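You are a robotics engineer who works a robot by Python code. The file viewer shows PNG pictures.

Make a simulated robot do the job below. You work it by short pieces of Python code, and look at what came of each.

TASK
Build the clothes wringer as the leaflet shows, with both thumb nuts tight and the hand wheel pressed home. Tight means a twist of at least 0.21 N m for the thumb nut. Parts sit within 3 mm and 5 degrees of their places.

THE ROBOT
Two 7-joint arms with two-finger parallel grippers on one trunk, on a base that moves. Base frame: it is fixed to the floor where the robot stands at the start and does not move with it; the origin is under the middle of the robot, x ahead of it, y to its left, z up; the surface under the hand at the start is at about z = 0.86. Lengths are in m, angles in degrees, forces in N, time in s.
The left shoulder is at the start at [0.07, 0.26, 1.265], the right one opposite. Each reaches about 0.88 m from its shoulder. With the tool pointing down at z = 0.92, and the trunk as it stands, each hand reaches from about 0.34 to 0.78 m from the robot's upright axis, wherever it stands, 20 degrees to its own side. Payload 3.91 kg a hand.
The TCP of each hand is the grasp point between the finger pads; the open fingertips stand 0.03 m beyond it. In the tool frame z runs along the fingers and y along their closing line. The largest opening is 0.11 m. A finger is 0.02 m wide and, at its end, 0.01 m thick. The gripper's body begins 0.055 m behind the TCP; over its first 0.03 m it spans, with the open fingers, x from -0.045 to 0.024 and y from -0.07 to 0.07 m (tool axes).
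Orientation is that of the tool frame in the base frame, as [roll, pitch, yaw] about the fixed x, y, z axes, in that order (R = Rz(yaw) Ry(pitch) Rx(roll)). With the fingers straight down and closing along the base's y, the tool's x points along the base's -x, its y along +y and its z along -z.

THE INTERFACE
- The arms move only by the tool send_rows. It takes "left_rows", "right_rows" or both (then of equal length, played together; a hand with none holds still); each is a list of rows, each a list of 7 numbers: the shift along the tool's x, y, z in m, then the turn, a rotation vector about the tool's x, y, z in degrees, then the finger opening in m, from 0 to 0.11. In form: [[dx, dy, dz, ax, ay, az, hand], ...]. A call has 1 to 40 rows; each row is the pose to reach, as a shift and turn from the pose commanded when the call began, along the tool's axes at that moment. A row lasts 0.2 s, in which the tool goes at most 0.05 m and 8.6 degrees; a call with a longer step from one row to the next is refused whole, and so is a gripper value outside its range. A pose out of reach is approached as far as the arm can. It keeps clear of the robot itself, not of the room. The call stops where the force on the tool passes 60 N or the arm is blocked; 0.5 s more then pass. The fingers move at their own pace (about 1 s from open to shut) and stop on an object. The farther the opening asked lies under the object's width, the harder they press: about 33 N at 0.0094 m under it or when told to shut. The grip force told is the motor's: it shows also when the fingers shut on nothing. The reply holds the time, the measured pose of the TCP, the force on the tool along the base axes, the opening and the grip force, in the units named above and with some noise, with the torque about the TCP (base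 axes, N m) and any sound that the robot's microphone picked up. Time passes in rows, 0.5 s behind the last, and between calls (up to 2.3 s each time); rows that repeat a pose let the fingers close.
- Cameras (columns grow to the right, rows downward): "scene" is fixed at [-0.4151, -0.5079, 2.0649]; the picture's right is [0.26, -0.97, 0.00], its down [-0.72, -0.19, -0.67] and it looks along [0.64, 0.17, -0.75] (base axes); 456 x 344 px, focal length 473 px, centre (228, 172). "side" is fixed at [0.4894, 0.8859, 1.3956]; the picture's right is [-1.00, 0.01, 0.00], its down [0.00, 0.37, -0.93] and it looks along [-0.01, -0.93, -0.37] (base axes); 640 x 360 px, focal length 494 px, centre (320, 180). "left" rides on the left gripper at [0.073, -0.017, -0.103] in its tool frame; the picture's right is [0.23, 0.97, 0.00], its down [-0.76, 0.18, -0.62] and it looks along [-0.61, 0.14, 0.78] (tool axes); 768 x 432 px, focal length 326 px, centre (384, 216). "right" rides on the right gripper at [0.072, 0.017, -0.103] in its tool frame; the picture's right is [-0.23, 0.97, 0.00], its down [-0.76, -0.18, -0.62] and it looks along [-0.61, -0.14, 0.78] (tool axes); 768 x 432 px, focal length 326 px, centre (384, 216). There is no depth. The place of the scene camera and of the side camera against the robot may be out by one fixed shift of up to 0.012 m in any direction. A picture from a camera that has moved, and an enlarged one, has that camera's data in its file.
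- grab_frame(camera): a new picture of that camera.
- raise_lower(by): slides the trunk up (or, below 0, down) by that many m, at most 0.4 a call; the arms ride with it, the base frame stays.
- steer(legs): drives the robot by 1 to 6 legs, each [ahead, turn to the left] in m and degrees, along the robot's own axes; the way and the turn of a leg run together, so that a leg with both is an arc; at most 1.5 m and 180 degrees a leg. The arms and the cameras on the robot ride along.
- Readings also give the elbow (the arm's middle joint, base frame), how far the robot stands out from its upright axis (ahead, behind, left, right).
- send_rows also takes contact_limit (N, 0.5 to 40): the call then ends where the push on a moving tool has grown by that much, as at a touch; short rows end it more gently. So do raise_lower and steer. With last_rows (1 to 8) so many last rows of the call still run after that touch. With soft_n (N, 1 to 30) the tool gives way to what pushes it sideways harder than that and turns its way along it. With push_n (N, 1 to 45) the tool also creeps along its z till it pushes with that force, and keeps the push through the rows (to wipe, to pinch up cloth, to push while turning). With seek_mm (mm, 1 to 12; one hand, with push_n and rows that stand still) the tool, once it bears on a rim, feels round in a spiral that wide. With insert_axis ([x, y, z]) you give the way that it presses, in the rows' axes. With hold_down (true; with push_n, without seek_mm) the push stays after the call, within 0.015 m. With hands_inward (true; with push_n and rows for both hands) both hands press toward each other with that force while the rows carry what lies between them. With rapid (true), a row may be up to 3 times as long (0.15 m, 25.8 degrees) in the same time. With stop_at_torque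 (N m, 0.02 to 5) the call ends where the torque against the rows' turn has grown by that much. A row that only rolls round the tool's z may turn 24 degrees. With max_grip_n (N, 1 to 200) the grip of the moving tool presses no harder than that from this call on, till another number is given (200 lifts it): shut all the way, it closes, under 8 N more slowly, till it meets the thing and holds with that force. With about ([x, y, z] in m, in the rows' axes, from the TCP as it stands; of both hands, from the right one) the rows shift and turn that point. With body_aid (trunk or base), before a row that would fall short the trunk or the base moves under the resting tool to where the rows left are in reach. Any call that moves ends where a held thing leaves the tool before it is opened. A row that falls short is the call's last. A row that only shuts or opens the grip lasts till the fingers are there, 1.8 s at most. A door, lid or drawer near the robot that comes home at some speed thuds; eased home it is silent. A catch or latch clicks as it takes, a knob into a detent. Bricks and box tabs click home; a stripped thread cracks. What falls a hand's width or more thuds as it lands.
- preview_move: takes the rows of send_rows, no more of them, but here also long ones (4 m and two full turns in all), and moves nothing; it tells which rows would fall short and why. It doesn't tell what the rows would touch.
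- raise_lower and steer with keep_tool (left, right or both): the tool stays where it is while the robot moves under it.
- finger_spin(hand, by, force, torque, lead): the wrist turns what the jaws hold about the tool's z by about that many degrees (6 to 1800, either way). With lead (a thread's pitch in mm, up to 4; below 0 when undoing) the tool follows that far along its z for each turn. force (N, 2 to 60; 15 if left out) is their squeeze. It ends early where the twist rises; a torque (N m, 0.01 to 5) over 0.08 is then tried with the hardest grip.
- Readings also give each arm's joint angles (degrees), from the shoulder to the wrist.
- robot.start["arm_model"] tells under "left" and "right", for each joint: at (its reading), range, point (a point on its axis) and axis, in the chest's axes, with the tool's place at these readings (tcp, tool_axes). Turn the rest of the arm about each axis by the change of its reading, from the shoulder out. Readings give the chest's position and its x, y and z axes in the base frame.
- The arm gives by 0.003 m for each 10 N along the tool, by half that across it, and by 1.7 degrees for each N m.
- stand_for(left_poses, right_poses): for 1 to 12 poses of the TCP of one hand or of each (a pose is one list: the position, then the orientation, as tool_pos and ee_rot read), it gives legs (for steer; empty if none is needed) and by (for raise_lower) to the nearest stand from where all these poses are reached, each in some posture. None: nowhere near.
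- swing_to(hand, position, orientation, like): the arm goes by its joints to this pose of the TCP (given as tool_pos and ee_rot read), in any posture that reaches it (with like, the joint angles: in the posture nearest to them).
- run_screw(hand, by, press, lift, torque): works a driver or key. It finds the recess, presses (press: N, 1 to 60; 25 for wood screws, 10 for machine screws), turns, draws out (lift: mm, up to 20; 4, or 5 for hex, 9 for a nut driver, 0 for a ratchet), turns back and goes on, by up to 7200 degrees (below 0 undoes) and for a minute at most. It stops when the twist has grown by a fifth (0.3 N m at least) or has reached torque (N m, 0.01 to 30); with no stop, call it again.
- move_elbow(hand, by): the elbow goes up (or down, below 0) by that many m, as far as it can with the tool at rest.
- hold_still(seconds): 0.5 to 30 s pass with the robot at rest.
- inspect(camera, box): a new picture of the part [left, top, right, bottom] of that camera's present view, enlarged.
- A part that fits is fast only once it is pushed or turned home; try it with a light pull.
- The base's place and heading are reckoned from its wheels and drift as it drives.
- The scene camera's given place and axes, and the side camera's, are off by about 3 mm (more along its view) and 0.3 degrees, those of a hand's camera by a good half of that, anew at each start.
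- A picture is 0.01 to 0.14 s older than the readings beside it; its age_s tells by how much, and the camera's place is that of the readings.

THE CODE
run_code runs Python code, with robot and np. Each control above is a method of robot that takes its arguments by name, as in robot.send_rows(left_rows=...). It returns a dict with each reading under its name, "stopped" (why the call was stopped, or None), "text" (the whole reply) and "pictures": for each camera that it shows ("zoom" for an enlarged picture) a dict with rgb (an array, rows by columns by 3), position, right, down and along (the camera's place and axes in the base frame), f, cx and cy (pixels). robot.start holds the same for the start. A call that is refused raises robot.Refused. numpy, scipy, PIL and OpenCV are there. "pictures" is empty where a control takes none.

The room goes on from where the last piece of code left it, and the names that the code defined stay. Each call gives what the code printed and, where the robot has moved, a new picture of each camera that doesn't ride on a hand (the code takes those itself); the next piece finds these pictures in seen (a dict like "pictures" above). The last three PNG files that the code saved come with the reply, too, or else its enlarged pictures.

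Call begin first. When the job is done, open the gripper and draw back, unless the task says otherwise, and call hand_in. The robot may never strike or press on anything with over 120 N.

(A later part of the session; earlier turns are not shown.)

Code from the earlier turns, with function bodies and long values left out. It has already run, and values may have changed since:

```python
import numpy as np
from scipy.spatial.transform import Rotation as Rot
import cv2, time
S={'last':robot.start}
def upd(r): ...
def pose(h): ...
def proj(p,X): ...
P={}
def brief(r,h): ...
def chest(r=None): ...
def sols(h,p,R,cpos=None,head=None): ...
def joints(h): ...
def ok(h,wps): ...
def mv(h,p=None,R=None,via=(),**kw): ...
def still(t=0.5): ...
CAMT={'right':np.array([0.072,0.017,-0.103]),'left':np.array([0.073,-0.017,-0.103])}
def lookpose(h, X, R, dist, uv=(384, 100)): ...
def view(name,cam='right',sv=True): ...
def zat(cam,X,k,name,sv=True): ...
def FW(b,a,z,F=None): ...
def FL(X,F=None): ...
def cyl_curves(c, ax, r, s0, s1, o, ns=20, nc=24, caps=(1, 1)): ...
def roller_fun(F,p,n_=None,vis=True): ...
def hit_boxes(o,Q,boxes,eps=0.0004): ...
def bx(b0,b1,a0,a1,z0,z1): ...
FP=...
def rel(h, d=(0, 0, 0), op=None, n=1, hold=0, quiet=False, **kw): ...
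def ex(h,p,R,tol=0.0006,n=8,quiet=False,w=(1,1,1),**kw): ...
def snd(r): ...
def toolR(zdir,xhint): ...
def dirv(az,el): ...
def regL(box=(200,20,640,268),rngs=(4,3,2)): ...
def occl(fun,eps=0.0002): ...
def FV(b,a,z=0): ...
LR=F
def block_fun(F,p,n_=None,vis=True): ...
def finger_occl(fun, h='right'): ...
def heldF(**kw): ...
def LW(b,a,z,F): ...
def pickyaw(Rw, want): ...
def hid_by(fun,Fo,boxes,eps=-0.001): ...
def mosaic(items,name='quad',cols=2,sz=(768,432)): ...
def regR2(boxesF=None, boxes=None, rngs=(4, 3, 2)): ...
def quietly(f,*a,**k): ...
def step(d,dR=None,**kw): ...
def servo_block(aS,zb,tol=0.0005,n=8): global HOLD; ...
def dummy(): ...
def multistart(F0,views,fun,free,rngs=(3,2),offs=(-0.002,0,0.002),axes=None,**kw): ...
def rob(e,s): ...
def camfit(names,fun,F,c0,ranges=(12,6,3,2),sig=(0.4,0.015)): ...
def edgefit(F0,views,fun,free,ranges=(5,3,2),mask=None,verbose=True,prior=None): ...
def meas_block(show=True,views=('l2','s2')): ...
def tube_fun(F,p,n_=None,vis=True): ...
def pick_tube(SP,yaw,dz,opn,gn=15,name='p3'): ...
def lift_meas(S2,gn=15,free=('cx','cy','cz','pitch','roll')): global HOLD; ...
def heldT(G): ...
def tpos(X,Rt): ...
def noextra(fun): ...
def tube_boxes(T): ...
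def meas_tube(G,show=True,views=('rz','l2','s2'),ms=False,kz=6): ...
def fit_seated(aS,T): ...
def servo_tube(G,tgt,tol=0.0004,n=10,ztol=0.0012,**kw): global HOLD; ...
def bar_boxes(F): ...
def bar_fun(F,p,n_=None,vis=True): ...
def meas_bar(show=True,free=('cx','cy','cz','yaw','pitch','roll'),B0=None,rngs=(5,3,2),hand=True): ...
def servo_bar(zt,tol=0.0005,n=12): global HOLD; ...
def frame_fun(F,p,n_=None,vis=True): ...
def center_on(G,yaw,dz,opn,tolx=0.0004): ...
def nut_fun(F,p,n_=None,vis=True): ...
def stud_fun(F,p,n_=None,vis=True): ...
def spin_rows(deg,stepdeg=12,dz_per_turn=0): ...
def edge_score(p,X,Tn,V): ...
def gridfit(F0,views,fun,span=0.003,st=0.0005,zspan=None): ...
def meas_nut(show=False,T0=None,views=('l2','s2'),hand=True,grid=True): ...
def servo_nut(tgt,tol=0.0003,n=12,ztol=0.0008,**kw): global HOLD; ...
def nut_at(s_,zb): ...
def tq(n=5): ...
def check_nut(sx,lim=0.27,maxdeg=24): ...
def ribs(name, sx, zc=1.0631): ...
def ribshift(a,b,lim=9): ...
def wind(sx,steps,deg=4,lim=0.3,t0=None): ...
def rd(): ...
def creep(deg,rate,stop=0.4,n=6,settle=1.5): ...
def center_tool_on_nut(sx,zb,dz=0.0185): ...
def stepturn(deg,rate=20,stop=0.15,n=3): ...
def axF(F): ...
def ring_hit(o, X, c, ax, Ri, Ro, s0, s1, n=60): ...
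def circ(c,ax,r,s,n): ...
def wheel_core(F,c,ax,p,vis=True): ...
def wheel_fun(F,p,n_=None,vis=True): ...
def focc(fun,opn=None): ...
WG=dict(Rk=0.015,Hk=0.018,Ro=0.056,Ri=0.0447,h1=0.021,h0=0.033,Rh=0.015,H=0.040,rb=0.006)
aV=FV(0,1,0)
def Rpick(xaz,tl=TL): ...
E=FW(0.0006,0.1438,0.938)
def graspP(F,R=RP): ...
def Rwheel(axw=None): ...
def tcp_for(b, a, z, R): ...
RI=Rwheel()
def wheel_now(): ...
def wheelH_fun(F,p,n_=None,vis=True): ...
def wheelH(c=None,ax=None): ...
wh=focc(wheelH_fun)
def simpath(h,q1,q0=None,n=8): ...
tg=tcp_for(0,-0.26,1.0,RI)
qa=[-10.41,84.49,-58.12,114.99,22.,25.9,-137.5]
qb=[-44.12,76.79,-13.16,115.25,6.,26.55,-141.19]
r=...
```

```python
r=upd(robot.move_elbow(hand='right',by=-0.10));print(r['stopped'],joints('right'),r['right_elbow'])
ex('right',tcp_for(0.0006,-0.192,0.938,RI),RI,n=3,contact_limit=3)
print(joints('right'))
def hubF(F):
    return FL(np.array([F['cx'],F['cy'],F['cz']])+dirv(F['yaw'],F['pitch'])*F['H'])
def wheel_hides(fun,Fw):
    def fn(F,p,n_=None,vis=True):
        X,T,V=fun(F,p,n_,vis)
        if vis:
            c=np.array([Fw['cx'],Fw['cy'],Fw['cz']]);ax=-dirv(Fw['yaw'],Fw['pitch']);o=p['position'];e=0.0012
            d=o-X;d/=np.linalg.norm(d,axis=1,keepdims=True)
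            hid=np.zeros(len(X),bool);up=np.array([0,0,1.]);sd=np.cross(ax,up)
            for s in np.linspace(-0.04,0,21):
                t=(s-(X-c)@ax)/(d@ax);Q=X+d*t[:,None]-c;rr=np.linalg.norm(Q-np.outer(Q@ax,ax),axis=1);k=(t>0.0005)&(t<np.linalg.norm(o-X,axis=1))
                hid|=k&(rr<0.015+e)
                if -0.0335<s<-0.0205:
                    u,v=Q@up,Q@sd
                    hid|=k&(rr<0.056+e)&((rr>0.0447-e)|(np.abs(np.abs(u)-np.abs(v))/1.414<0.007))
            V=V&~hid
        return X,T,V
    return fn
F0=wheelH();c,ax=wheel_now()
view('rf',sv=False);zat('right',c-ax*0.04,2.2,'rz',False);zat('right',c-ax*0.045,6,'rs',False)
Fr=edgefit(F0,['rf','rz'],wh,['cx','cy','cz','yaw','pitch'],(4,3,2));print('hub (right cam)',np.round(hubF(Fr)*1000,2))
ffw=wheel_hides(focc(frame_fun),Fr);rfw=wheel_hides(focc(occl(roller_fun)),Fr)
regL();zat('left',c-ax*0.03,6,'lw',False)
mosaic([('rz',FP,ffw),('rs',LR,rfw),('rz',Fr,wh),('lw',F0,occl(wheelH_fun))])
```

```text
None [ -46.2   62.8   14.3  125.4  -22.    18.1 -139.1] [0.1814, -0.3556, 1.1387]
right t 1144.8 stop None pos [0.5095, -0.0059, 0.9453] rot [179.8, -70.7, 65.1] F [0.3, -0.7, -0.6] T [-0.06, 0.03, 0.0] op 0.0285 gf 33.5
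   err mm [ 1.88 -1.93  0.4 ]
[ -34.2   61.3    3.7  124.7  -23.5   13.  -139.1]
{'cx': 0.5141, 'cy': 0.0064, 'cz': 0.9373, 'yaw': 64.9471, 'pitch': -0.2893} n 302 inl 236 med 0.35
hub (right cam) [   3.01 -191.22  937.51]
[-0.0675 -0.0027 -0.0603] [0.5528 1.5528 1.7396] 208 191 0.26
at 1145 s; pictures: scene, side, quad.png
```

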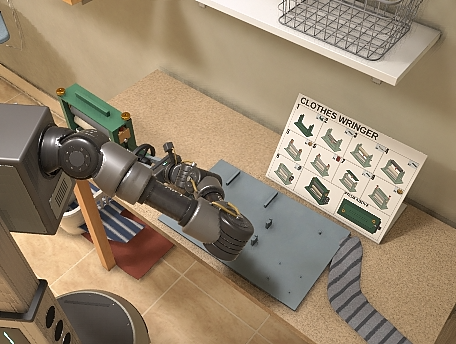

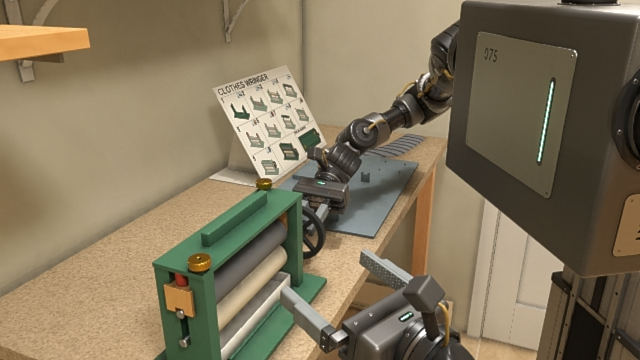

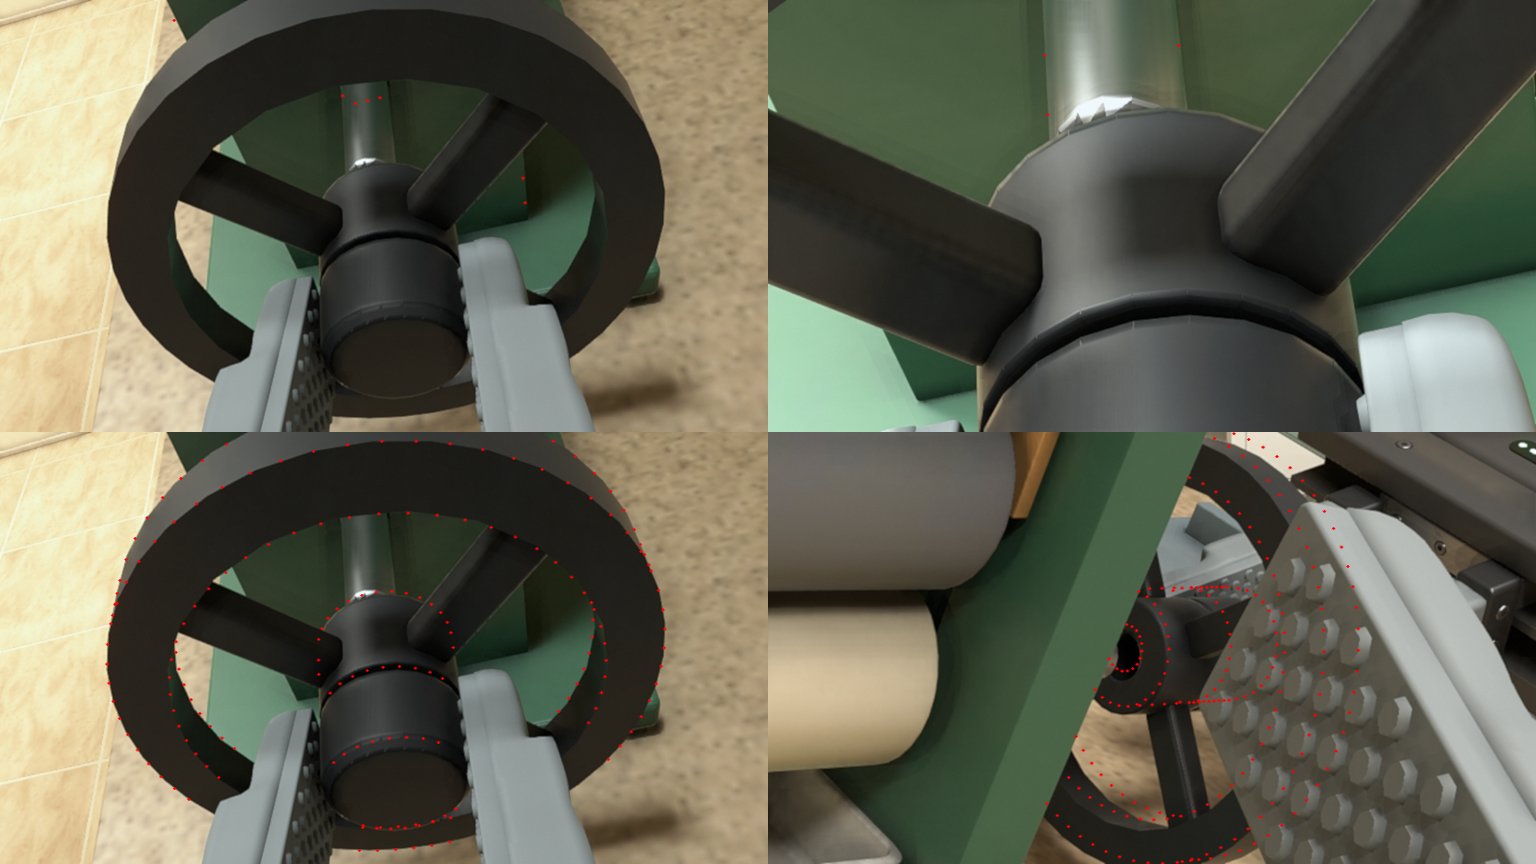

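```python
SE=FW(0.0006,-0.1824,0.938)
print(np.round(FL(pose('left')[0]),3),np.round(FL(P['lw']['position']),3))
for az,el,dist in[(-50,0,0.38),(-48,5,0.36),(-52,5,0.36),(-45,5,0.34)]:
    R=toolR(dirv(az,el),[0,0,1]);p=lookpose('left',SE,R,dist,(420,110));s_=sols('left',p,R)
    print(az,el,np.round(FL(p),3),np.round(FL(p+R.apply(CAMT['left'])),3),np.round(s_[0],1) if len(s_) else None,ok('left',[(p,R)]))
```

```text
[-0.216  0.117  1.072] [-0.309  0.18   1.129]
-50 0 [-0.205 -0.03   0.987] [-0.291  0.029  1.06 ] [   3.9  -24.4  -18.3    7.8  132.8  -78.   -16.4 -168.1    0.     0.4
    0.9] True
-48 5 [-0.19 -0.05  1.  ] [-0.272  0.003  1.082] [   4.5  -25.3  -17.7   -2.3  136.3  -70.   -28.6 -167.5    0.     0.4
    0.9] True
-52 5 [-0.18  -0.037  1.   ] [-0.259  0.022  1.082] [   9.6    4.2   26.2  -59.1  134.4   -2.   -28.3 -162.3    0.2    0.7
    0.9] True
PREVIEW: left hand would fall short: row 5 (row 5: joint 7 at its end (1 is at the shoulder); short by 0.03 m and 2.0 degrees; the last pose is in reach with the trunk moved by -0.05 m; with body_aid the robot looks for a place from which the rows are in reach)
-45 5 [-0.181 -0.07   0.992] [-0.266 -0.021  1.074] None False
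at 1145 s; pictures: scene, side
```

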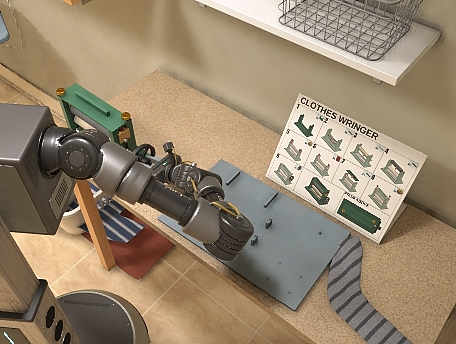

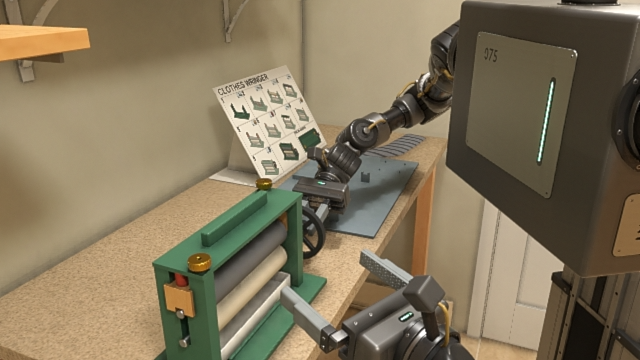

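```python
RL2=toolR(dirv(-58,2),[0,0,1]);pL2=FW(-0.19,0.005,1.015);print(np.round(sols('left',pL2,RL2)[0],1))
mv('left',pL2,RL2,hold=2,step=0.02);print(joints('left'))
view('lf','left',sv=False);zat('left',SE,6,'lw',False)
F0=wheelH()
mosaic([('lf',FP,frame_fun),('lw',F0,occl(wheelH_fun)),('lw',LR,occl(roller_fun)),('lw',None,None)])
```

```text
[   9.3   16.9   38.5  -66.4  134.7    0.   -17.2 -149.6    0.2    0.7
    1. ]
left t 1146.9 stop None pos [0.44, 0.3006, 1.0135] rot [179.5, -88.1, -57.4] F [0.3, 1.1, -0.2] T [0.02, -0.01, 0.03] op 0.11 gf 0.0
[  48.3   38.3 -114.3  134.7   37.9  -16.6 -151.5]
at 1147 s; pictures: scene, side, quad.png
```

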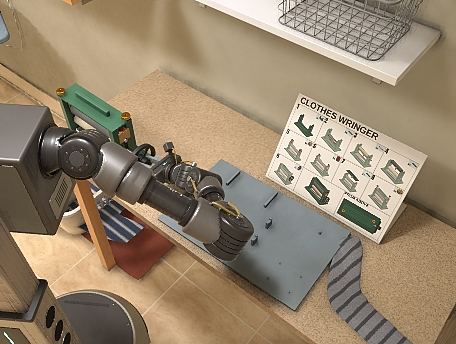

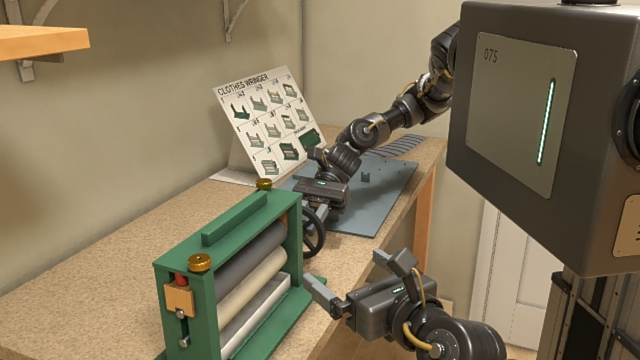

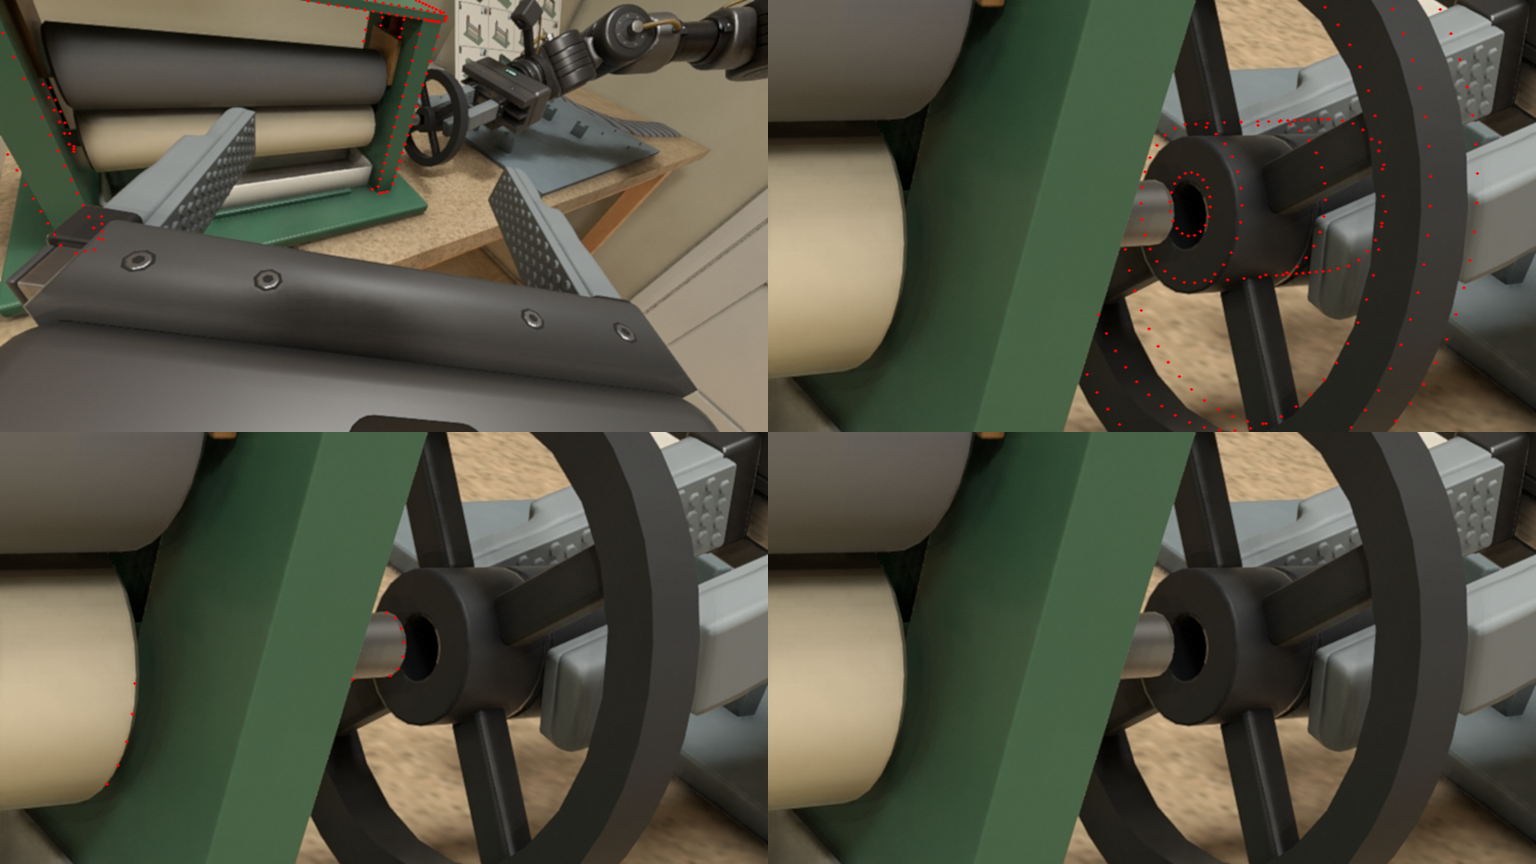

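```python
def shaft_fun(F,p,n_=None,vis=True):
    c=SE+F['u']*F['U']+F['da']*aV
    return cyl_curves(c,aV,0.006,0.0008,0.043,p['position'],40,20,(F.get('cap',0),0))
def whl_u(F,p,n_=None,vis=True):
    c=F['C']+F['u']*F['U']+F['da']*aV+F['dv']*F['V']
    return wheel_core(F,c,F['AX'],p,vis)
def focL(fun):
    def fn(F,p,n_=None,vis=True):
        X,T,V=fun(F,p,n_,vis)
        if vis:
            pt,Rt=pose('right');o=S['last']['right_opening']/2
            B=[bx(-0.0115,0.0115,s_*(o+0.001),s_*(o+0.012),0.0315,-0.056) for s_ in(1,-1)]+[bx(-0.046,0.027,-0.07,0.07,-0.054,-0.12)]
            V=V&~hit_boxes(Rt.inv().apply(p['position']-pt),Rt.inv().apply(X-pt),B,-0.0007)
        return X,T,V
    return fn
bV=FV(1,0,0);zV=np.array([0,0,1.])
def grid1(F,n,fn,keys,span=0.004,st=0.0004):
    best=(-1,F);X,T,V=fn(F,P[n],n);g=np.arange(-span,span+1e-9,st);dirs=dict(u=F['U'],da=aV)
    import itertools
    for ds in itertools.product(g,repeat=len(keys)):
        d=sum(x*dirs[k] for x,k in zip(ds,keys));s_=edge_score(P[n],X+d,T,V)
        if s_>best[0]:best=(s_,{**F,**{k:F[k]+x for x,k in zip(ds,keys)}})
    return best[1]
def align(show=False):
    c,ax=wheel_now();A=[];B=[];items=[];gap=None
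    zat('right',c-ax*0.033,2.6,'rz',False);zat('left',c-ax*0.033,5,'lw',False)
    for n in('rz','lw'):
        v=SE-P[n]['position'];v/=np.linalg.norm(v);U=np.cross(aV,v);U/=np.linalg.norm(U);Vv=np.cross(U,aV)
        fw=focL(whl_u) if n=='rz' else focL(occl(whl_u,-0.001))
        Fw=dict(WG,rb=0.0063,C=c,AX=ax,U=U,V=v,u=0,da=0,dv=0)
        Fw=grid1(Fw,n,fw,['u','da']);Fw=quietly(edgefit,Fw,[n],fw,['u','da','dv'],(3,2),prior=dict(dv=0.001))
        cw=c+Fw['u']*U+Fw['da']*aV+Fw['dv']*v;hub=cw-ax*0.04
        fs=occl(shaft_fun,-0.001)
        if n=='rz':fs=wheel_hides(fs,wheelH(cw,ax))
        Fs=dict(u=0,da=0,U=U);Fs=grid1(Fs,n,fs,['u'],0.003,0.0002);Fs=quietly(edgefit,Fs,[n],fs,['u'],(2,1.5))
        A.append([U@bV,U@zV]);B.append((hub-SE)@U-Fs['u']);items+=[(n,Fw,fw),(n,Fs,fs)]
        print(n,'U',np.round(A[-1],2),'shaft u',round(Fs['u']*1000,2),'hub',np.round(FL(hub)*1000,2),end=' | ')
        if n=='lw':gap=FL(hub)[1]
    d=np.linalg.solve(A,B);print('\n  hub-shaft (b,z) mm',np.round(d*1000,2),'axis err',np.round(np.degrees([-ax@bV,-ax@zV]),2),'kin',np.round(FL(c-ax*0.04)*1000,2))
    if show:mosaic(items)
    return d,gap
d,gap=align(True)
```

```text
rz U [-0.98  0.18] shaft u 0.0 hub [   2.68 -191.23  937.62] | lw U [-0.49 -0.87] shaft u -0.09 hub [   2.22 -191.12  936.06] | 
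  hub-shaft (b,z) mm [ 1.77 -2.13] axis err [-0.14  0.24] kin [   2.73 -192.83  938.61]
at 1147 s; pictures: quad.png
```

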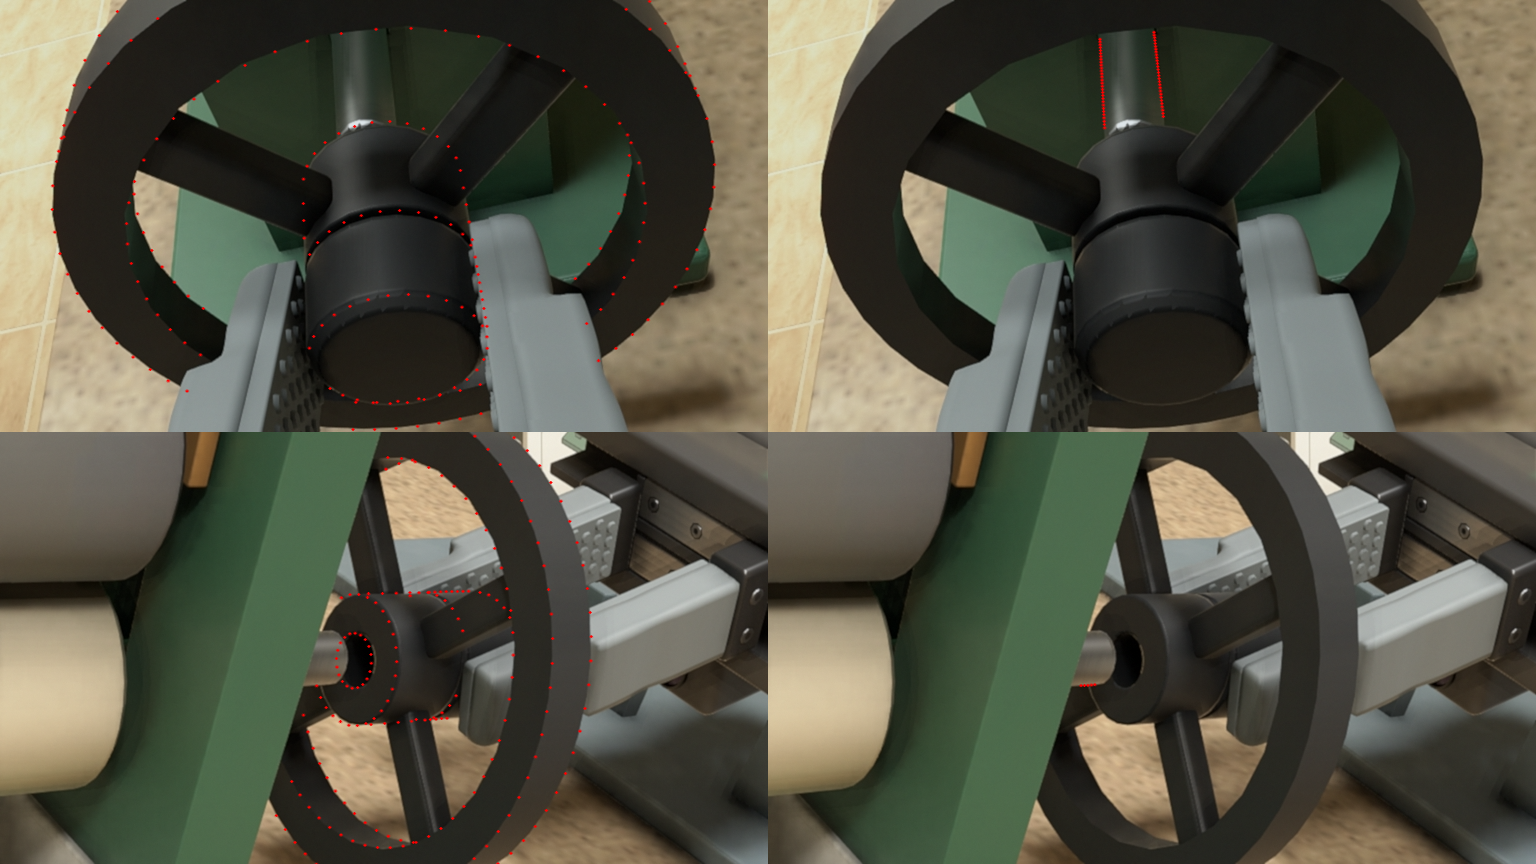

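```python
for i in range(10):
    da=np.clip(-0.1846-gap,-0.004,0.004)
    c,ax=wheel_now();dr=np.cross(ax,-aV)
    if np.linalg.norm(d)<0.0005 and abs(da)<0.0011:break
    r=step((-d[0]*bV-d[1]*zV+da*aV)*0.6,Rot.from_rotvec(dr*0.4) if np.degrees(np.linalg.norm(dr))>0.5 else None,contact_limit=3)
    if r['stopped']:print(r['stopped'])
    d,gap=align()
d,gap=align(True);brief(S['last'],'right');print(joints('right'))
```

```text
rz U [-0.99  0.16] shaft u 0.14 hub [   0.68 -189.74  939.44] | lw U [-0.49 -0.87] shaft u -0.04 hub [  -0.   -187.85  938.16] | 
  hub-shaft (b,z) mm [-0.03 -0.21] axis err [-0.14  0.24] kin [  -0.11 -188.64  940.31]
rz U [-0.99  0.15] shaft u 1.04 hub [   0.04 -188.57  938.28] | lw U [-0.49 -0.87] shaft u -0.03 hub [   0.39 -186.55  937.64] | 
  hub-shaft (b,z) mm [ 0.33 -0.7 ] axis err [-0.14  0.24] kin [   0.05 -187.79  938.51]
rz U [-0.99  0.15] shaft u 1.32 hub [  -0.57 -185.76  939.11] | lw U [-0.49 -0.87] shaft u 0.03 hub [  -0.36 -183.95  938.37] | 
  hub-shaft (b,z) mm [-0.02 -0.13] axis err [0.06 0.44] kin [  -0.56 -185.6   940.29]
rz U [-0.99  0.15] shaft u 1.32 hub [  -0.57 -185.77  939.11] | lw U [-0.49 -0.87] shaft u 0.03 hub [  -0.36 -183.95  938.36] | 
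  hub-shaft (b,z) mm [-0.02 -0.13] axis err [0.06 0.44] kin [  -0.56 -185.6   940.29]
right t 1148.7 stop None pos [0.5092, 0.0023, 0.9468] rot [179.9, -70.8, 64.9] F [-1.2, 0.4, -0.8] T [-0.02, 0.02, -0.02] op 0.0285 gf 32.6
[ -32.9   61.     2.8  125.6  -23.8   11.6 -138.6]
at 1149 s; pictures: scene, side, quad.png
```

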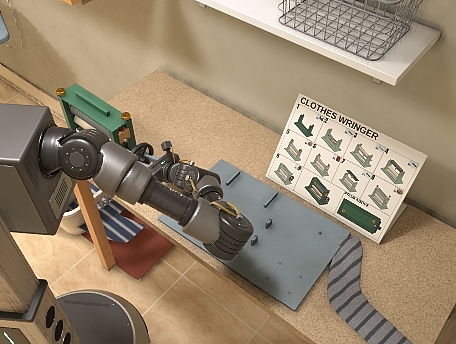

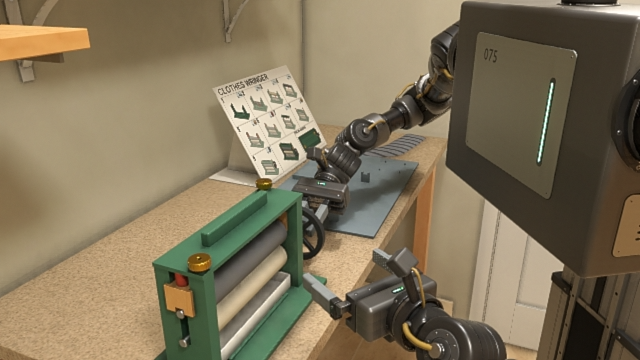

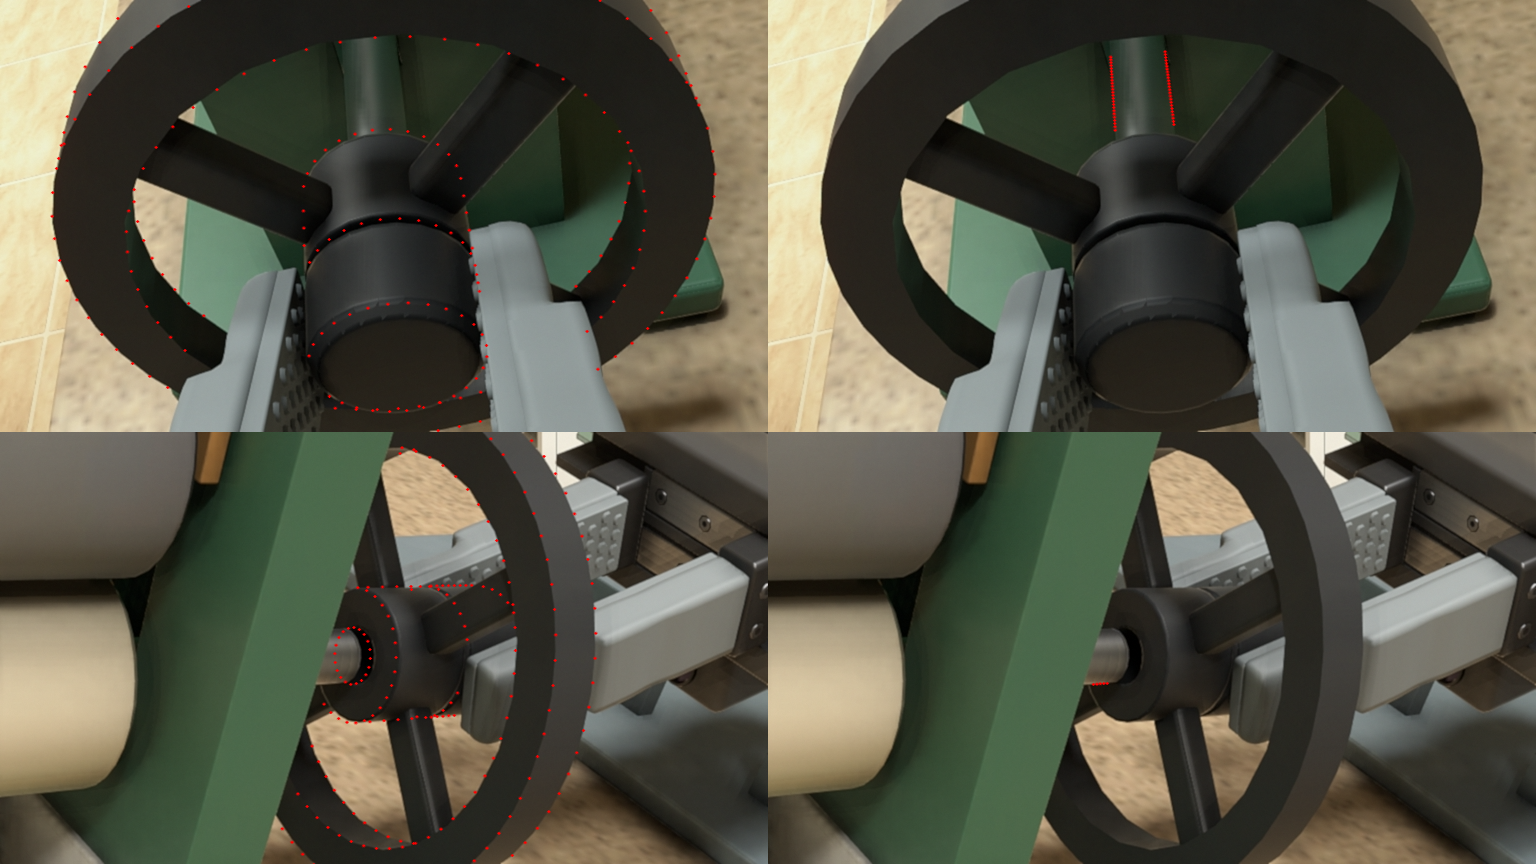

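```python
zat('left',FW(0,-0.145,0.938),4,'ref_l',False);zat('side',E,6,'ref_s',False)
def FF(f):return np.round([np.array(f)@bV,np.array(f)@aV,f[2]],1)
t0,f0=tq(4);print(FF(f0))
r=rel('right',aV*0.007,n=7,contact_limit=3);snd(r);t,f=tq(3);print('F',FF(f-f0),'T',np.round(t-t0,2))
d,gap=align()
zat('left',FW(0,-0.145,0.938),4,'now_l',False);zat('side',E,6,'now_s',False)
mosaic([('ref_l',None,None),('now_l',None,None),('ref_s',None,None),('now_s',None,None)])
```

```text
[ 0.4 -0.  -1.1]
right t 1152.5 stop None pos [0.5116, 0.0066, 0.9463] rot [179.8, -70.8, 65.0] F [-0.2, -0.2, -0.2] T [-0.06, 0.02, 0.03] op 0.0285 gf 32.8
  >> right joints allow a turn about the tool's z of: [310.0, -30.0]
  >> stops so far: 1
F [-0.2 -0.2  0.2] T [-0.02  0.01 -0.  ]
rz U [-0.99  0.14] shaft u 1.96 hub [  -0.88 -178.09  940.26] | lw U [-0.49 -0.87] shaft u -0.12 hub [  -0.29 -177.25  938.61] | 
  hub-shaft (b,z) mm [ 0.16 -0.12] axis err [-0.03  0.14] kin [  -0.34 -180.86  939.52]
at 1154 s; pictures: scene, side, quad.png
```

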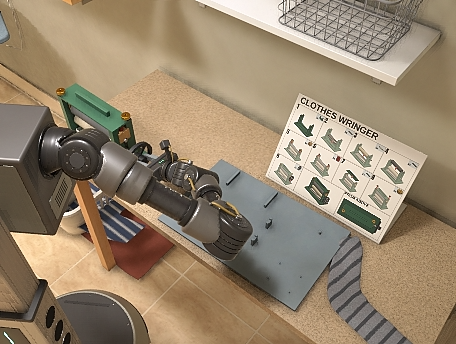

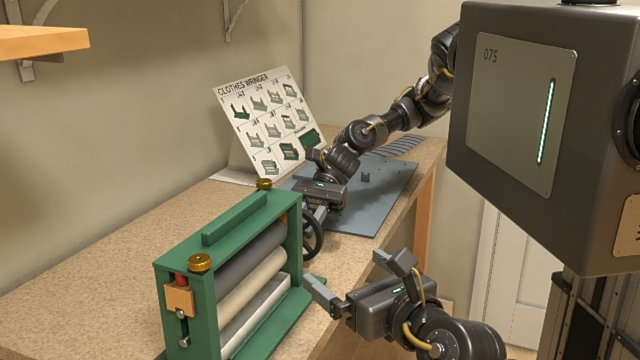

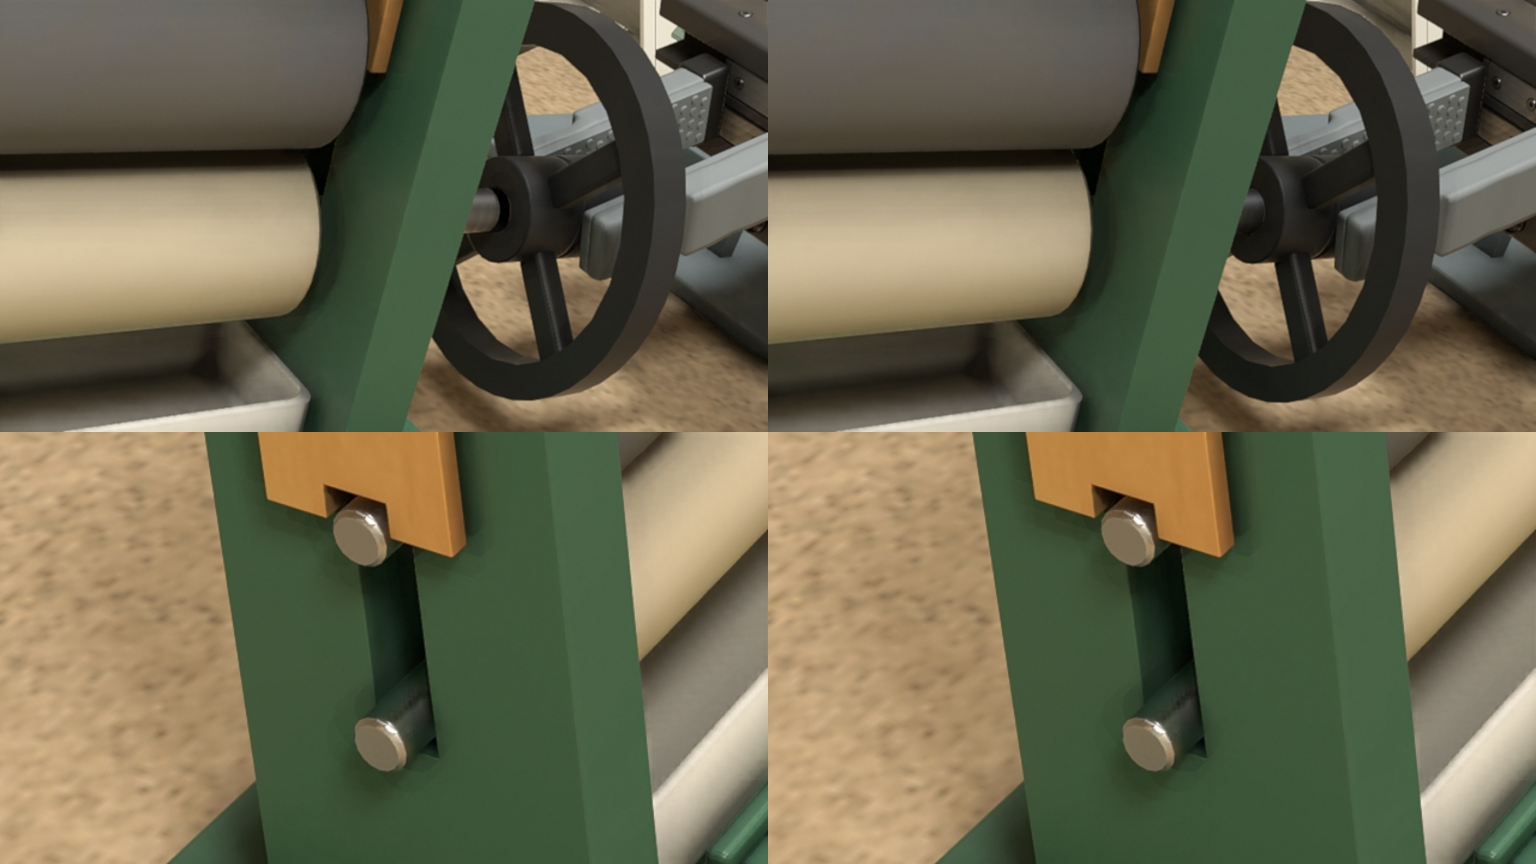

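```python
def track(ref,now,X,half=26):
    p=P[ref];u,v=np.round(proj(p,X)[0]).astype(int)
    g0=cv2.cvtColor(np.asarray(P[ref]['rgb']),cv2.COLOR_RGB2GRAY).astype(np.float32);g1=cv2.cvtColor(np.asarray(P[now]['rgb']),cv2.COLOR_RGB2GRAY).astype(np.float32)
    T=g0[v-half:v+half+1,u-half:u+half+1];m=cv2.matchTemplate(g1,T,cv2.TM_CCOEFF_NORMED);_,mx,_,(x,y)=cv2.minMaxLoc(m)
    sub=lambda a,b,c:(a-c)/(2*(a-2*b+c))
    x2=x+sub(m[y,x-1],m[y,x],m[y,x+1]);y2=y+sub(m[y-1,x],m[y,x],m[y+1,x]);d=np.array([x2+half-u,y2+half-v])
    J=(proj(p,X+aV*0.001)-proj(p,X))[0];return round(float(d@J/(J@J)),2),np.round(d,1),round(mx,2)
def watch():
    zat('side',E,6,'now_s',False)
    print('  roller',track('ref_s','now_s',E,20),'grey',track('ref_s','now_s',FW(-0.0007,0.1438,0.9855),20),'block',track('ref_s','now_s',FW(-0.021,0.143,0.988),20))
watch()
for i in range(5):
    r=rel('right',aV*0.004,n=4,contact_limit=3,quiet=True);t,f=tq(2);c,ax=wheel_now()
    print(r['stopped'],'kin',np.round(FL(c-ax*0.04)*1000,1),'F',FF(f-f0),'T',np.round(t-t0,2),[l for l in r['text'].split('\n') if 'sound' in l or 'click' in l]);watch()
    if r['stopped'] or abs((f-f0)@aV)>2.5:break
d,gap=align(True)
```

```text
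roller (-0.01, array([ 0., -0.]), 1.0) grey (-0.02, array([ 0. , -0.1]), 1.0) block (0.0, array([-0., -0.]), 1.0)
None kin [  -0.4 -175.8  939.6] F [-0.7 -0.4 -0.2] T [0.02 0.02 0.05] []
  roller (-0.0, array([-0., -0.]), 1.0) grey (-0.01, array([ 0., -0.]), 1.0) block (0.0, array([-0., -0.]), 1.0)
None kin [  -0.1 -171.5  939.4] F [-0.6  0.2 -0.3] T [0.   0.   0.01] []
  roller (-0.02, array([ 0.1, -0. ]), 1.0) grey (-0.01, array([ 0., -0.]), 1.0) block (-0.0, array([-0., -0.]), 1.0)
None kin [  -0.5 -166.5  940.3] F [-0.9 -0.2  0. ] T [-0.02 -0.01  0.04] []
  roller (-0.0, array([ 0., -0.]), 1.0) grey (0.0, array([-0., -0.]), 1.0) block (0.0, array([-0., -0.]), 1.0)
None kin [   0.4 -163.3  938.7] F [ 0.6 -1.2  1.7] T [ 0.04 -0.04 -0.04] []
  roller (-0.01, array([0., 0.]), 1.0) grey (-0.01, array([ 0., -0.]), 1.0) block (0.0, array([-0., -0.]), 1.0)
stopped in row 3 (right hand): the force on the tool changed by as much as was asked; the commanded pose now lies on the row's line, as far along as the tool got kin [   0.6 -164.1  939. ] F [ 1.  -2.2  3.6] T [-0.08  0.    0.17] []
  roller (0.06, array([-0.2,  0.2]), 0.99) grey (0.06, array([-0.2,  0.2]), 0.99) block (0.0, array([-0., -0.]), 1.0)
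rz U [-0.99  0.15] shaft u 0.19 hub [   0.66 -163.13  940.1 ] | Traceback (most recent call last):
  File "code78", line 5, in quietly
    with contextlib.redirect_stdout(b):r=f(*a,**k)
                                         ~^^^^^^^^
  File "code86", line 29, in edgefit
    s=least_squares(res,[F[k] for k in free],x_scale=[1 if k.startswith(('yaw','pit','rol')) else 0.003 for k in free])
  File "code86", line 28, in res
    e,Fx=raw(x);return np.r_[rob(e,0.5),[(Fx[k]-F0[k])/sg_ for k,sg_ in (prior or {}).items() if k in free]]
         ~~~^^^
  File "code86", line 26, in raw
    return np.concatenate([((proj(P[n_],fun(Fx,P[n_],n_,False)[0][g])-f)*nr).sum(1)/k for n_,f,nr,g,k in D if g.any()]),Fx
           ~~~~~~~~~~~~~~^^^^^^^^^^^^^^^^^^^^^^^^^^^^^^^^^^^^^^^^^^^^^^^^^^^^^^^^^^^^^^^^^^^^^^^^^^^^^^^^^^^^^^^^^^^^^^
ValueError: need at least one array to concatenate
at 1165 s; pictures: scene, side, 2145_zoom.png, 2147_zoom.png, 2149_zoom.png
```

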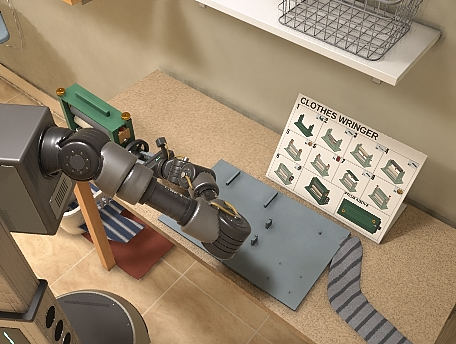

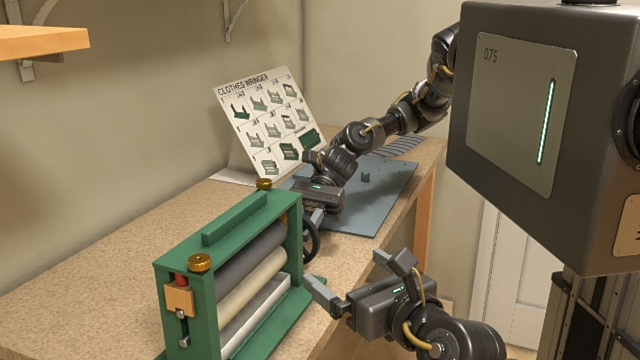

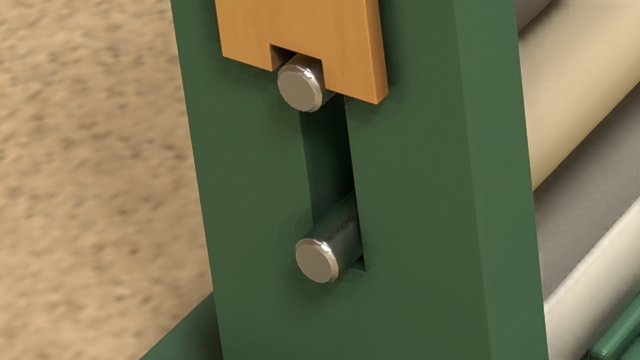

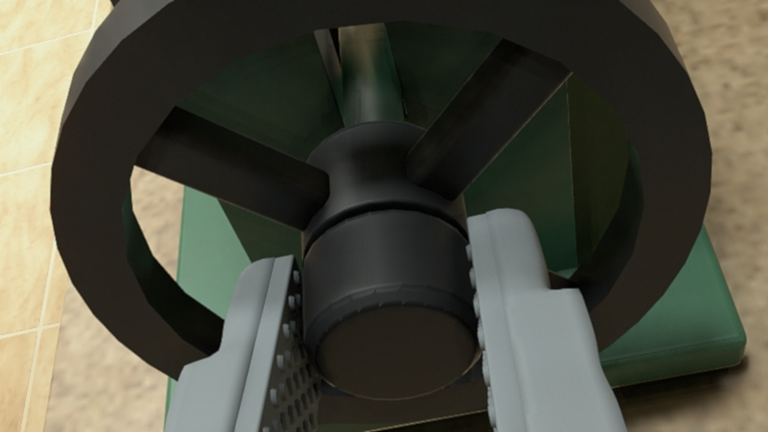

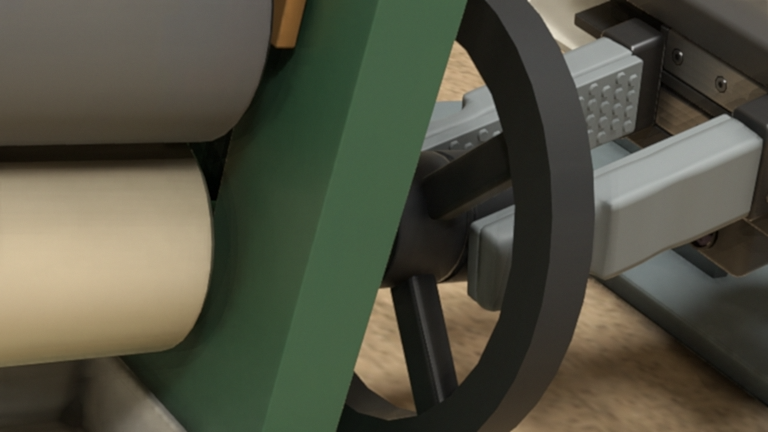

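```python
zat('left',FW(0,-0.145,0.938),4,'ref_l2',False)
F0=wheelH();fwl=focL(occl(wheelH_fun,-0.001));zat('left',FW(0,-0.175,0.938),3.2,'lw',False)
G=gridfit(F0,['lw'],fwl,0.003,0.0005);G=edgefit(G,['lw'],fwl,['cx','cy','cz','yaw','pitch'],(3,2));print('hub',np.round(hubF(G)*1000,2))
RB=toolR(dirv(-100,0),[0,0,1]);pB=E-RB.apply([0,0,0.03])
wps=[(FW(-0.195,0.14,1.04),toolR(dirv(-65,0),[0,0,1])),(FW(-0.13,0.25,1.0),toolR(dirv(-85,0),[0,0,1]))]
for q,R_ in wps+[(pB+aV*0.04,RB)]:print(np.round(sols('left',q,R_)[0],1))
mv('left',pB+aV*0.04,RB,via=wps,op=0.0,hold=2,step=0.02);print(joints('left'),S['last']['left_elbow'],S['last']['right_force'])
view('a','left')
```

```text
{'cx': 0.5245, 'cy': 0.0321, 'cz': 0.9376, 'yaw': 65.1198, 'pitch': -0.1288} n 113 inl 103 med 0.15
hub [   1.46 -163.57  937.73]
[  18.9    4.3   24.5    0.3  125.1  -64.     9.3 -135.     0.2    0.7
    0.9]
[  51.8   62.3   48.1  -95.2   84.8    2.    57.4 -120.     0.3    0.8
    1.1]
[  22.8   62.4   10.6 -100.    25.5    0.    92.2 -120.9    0.5    0.6
    1.1]
left t 1171.2 stop None pos [0.6921, 0.4142, 0.9379] rot [-35.6, -89.8, 115.7] F [0.0, 0.4, -0.7] T [0.01, 0.03, -0.03] op 0.0 gf 24.4
[  60.7   10.1  -99.5   23.7   13.    93.5 -109.4] [0.4546, 0.5988, 1.0871] [-0.4, -2.4, 3.2]
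at 1171 s; pictures: scene, side, a.png
```

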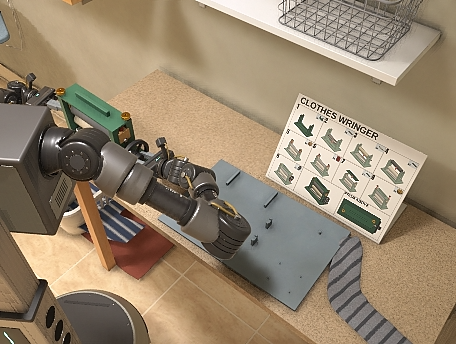

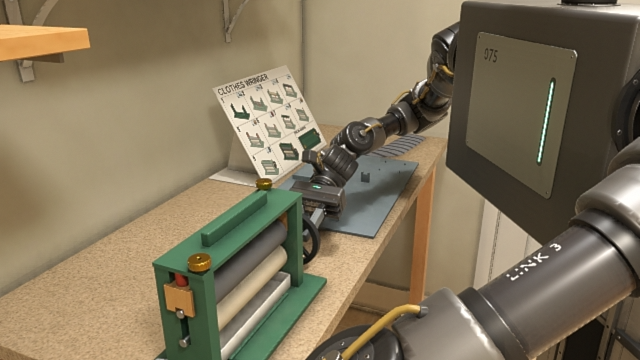

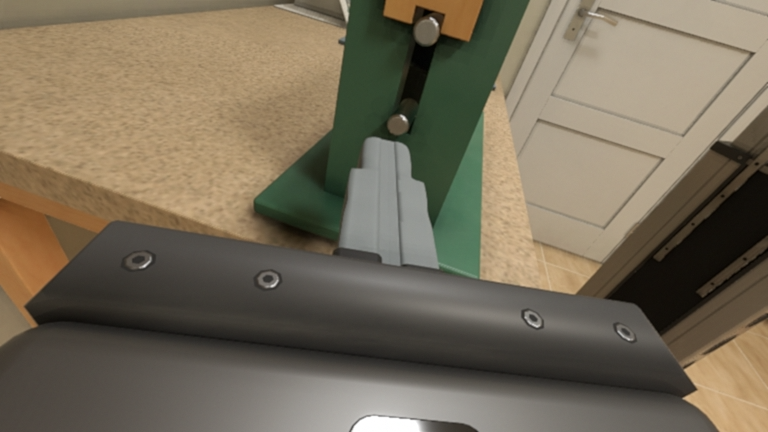

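```python
ex('left',pB+aV*0.009+bV*0.003,RB,n=3,contact_limit=3)
zat('left',E,3,'lb',False);zat('side',E,6,'now_s',False)
def tip_fun(F,p,n_=None,vis=True):
    pt,Rt=pose('left');Q=np.array([[x,y,0.03] for x in(-0.01,0,0.01) for y in(-0.01,-0.005,0,0.005,0.01)])
    X=pt+Rt.apply(Q);X2,T2=circ(E,aV,0.006,0,16);X=np.vstack([X,X2]);return X,np.tile([0,0,1.],(len(X),1)),np.ones(len(X),bool)
mosaic([('lb',{},tip_fun),('now_s',{},tip_fun)]);print(S['last']['right_force'])
```

```text
left t 1174.7 stop None pos [0.6817, 0.3832, 0.9371] rot [-34.1, -89.7, 113.9] F [0.8, -0.2, -0.1] T [0.03, 0.0, 0.02] op 0.0 gf 23.6
   err mm [-0.45 -0.51 -0.9 ]
[-0.2, -1.8, 1.5]
at 1175 s; pictures: scene, side, quad.png
```

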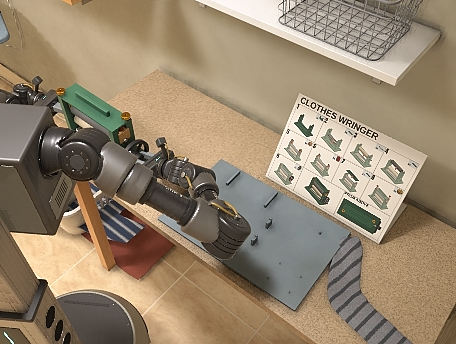

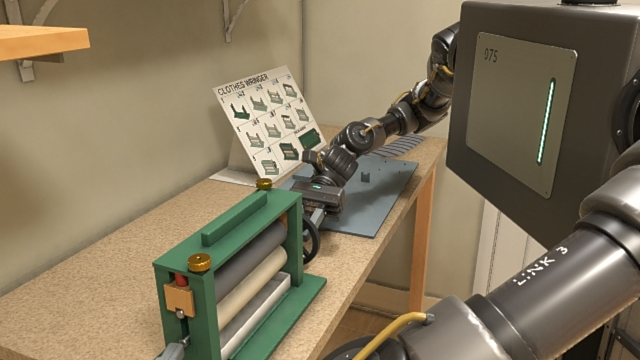

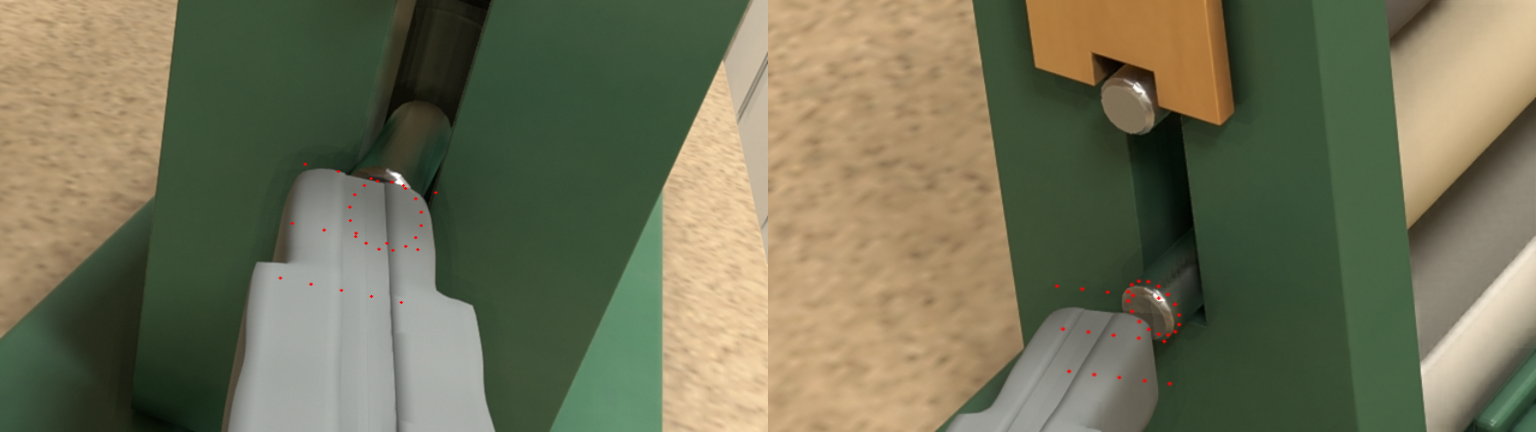

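```python
def ft2(n=3):
    A=[]
    for i in range(n):
        r=still(0.5);A.append(np.r_[r['left_force'],r['right_force'],r['right_ft_torque']])
    A=np.mean(A,0);return A[:3],A[3:6],A[6:]
fl0,fr_,tr_=ft2(4);print(FF(fl0),FF(fr_-f0))
rel('left',zV*0.002-bV*0.0005,n=2)
r=rel('left',-aV*0.014,n=14,contact_limit=2);fl,fr,tr=ft2();print('L',FF(fl-fl0),'R',FF(fr-f0))
pt,Rt=pose('left');print('tip',np.round(FL(pt+Rt.apply([0,0,0.03]))*1000,1))
zat('left',E,3,'lb',False);watch()
mosaic([('lb',{},tip_fun),('now_s',None,None)])
```

```text
[ 0.1 -0.3  0.1] [ 0.2 -2.2  3.8]
left t 1177.5 stop None pos [0.6817, 0.3841, 0.9402] rot [-45.4, -89.7, 125.3] F [-0.3, -0.4, -0.3] T [0.01, -0.04, 0.01] op 0.0 gf 23.9
left t 1179.8 stop stopped in row 9 (left hand): the force on the tool changed by as much as was asked; the commanded pose now lies on the row's line, as far along as the tool got pos [0.6779, 0.3774, 0.9391] rot [-34.0, -89.7, 113.9] F [-0.3, -0.9, 0.6] T [0.0, -0.02, -0.02] op 0.0 gf 23.7
L [-0.4  0.3 -0.3] R [-0.1  0.2  1.6]
tip [  2.5 145.4 939.1]
  roller (-27.26, array([ -16.9, -173.2]), 0.89) grey (0.08, array([-0.2,  0.2]), 0.96) block (-0.03, array([ 0.1, -0.1]), 1.0)
at 1181 s; pictures: scene, side, quad.png
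```

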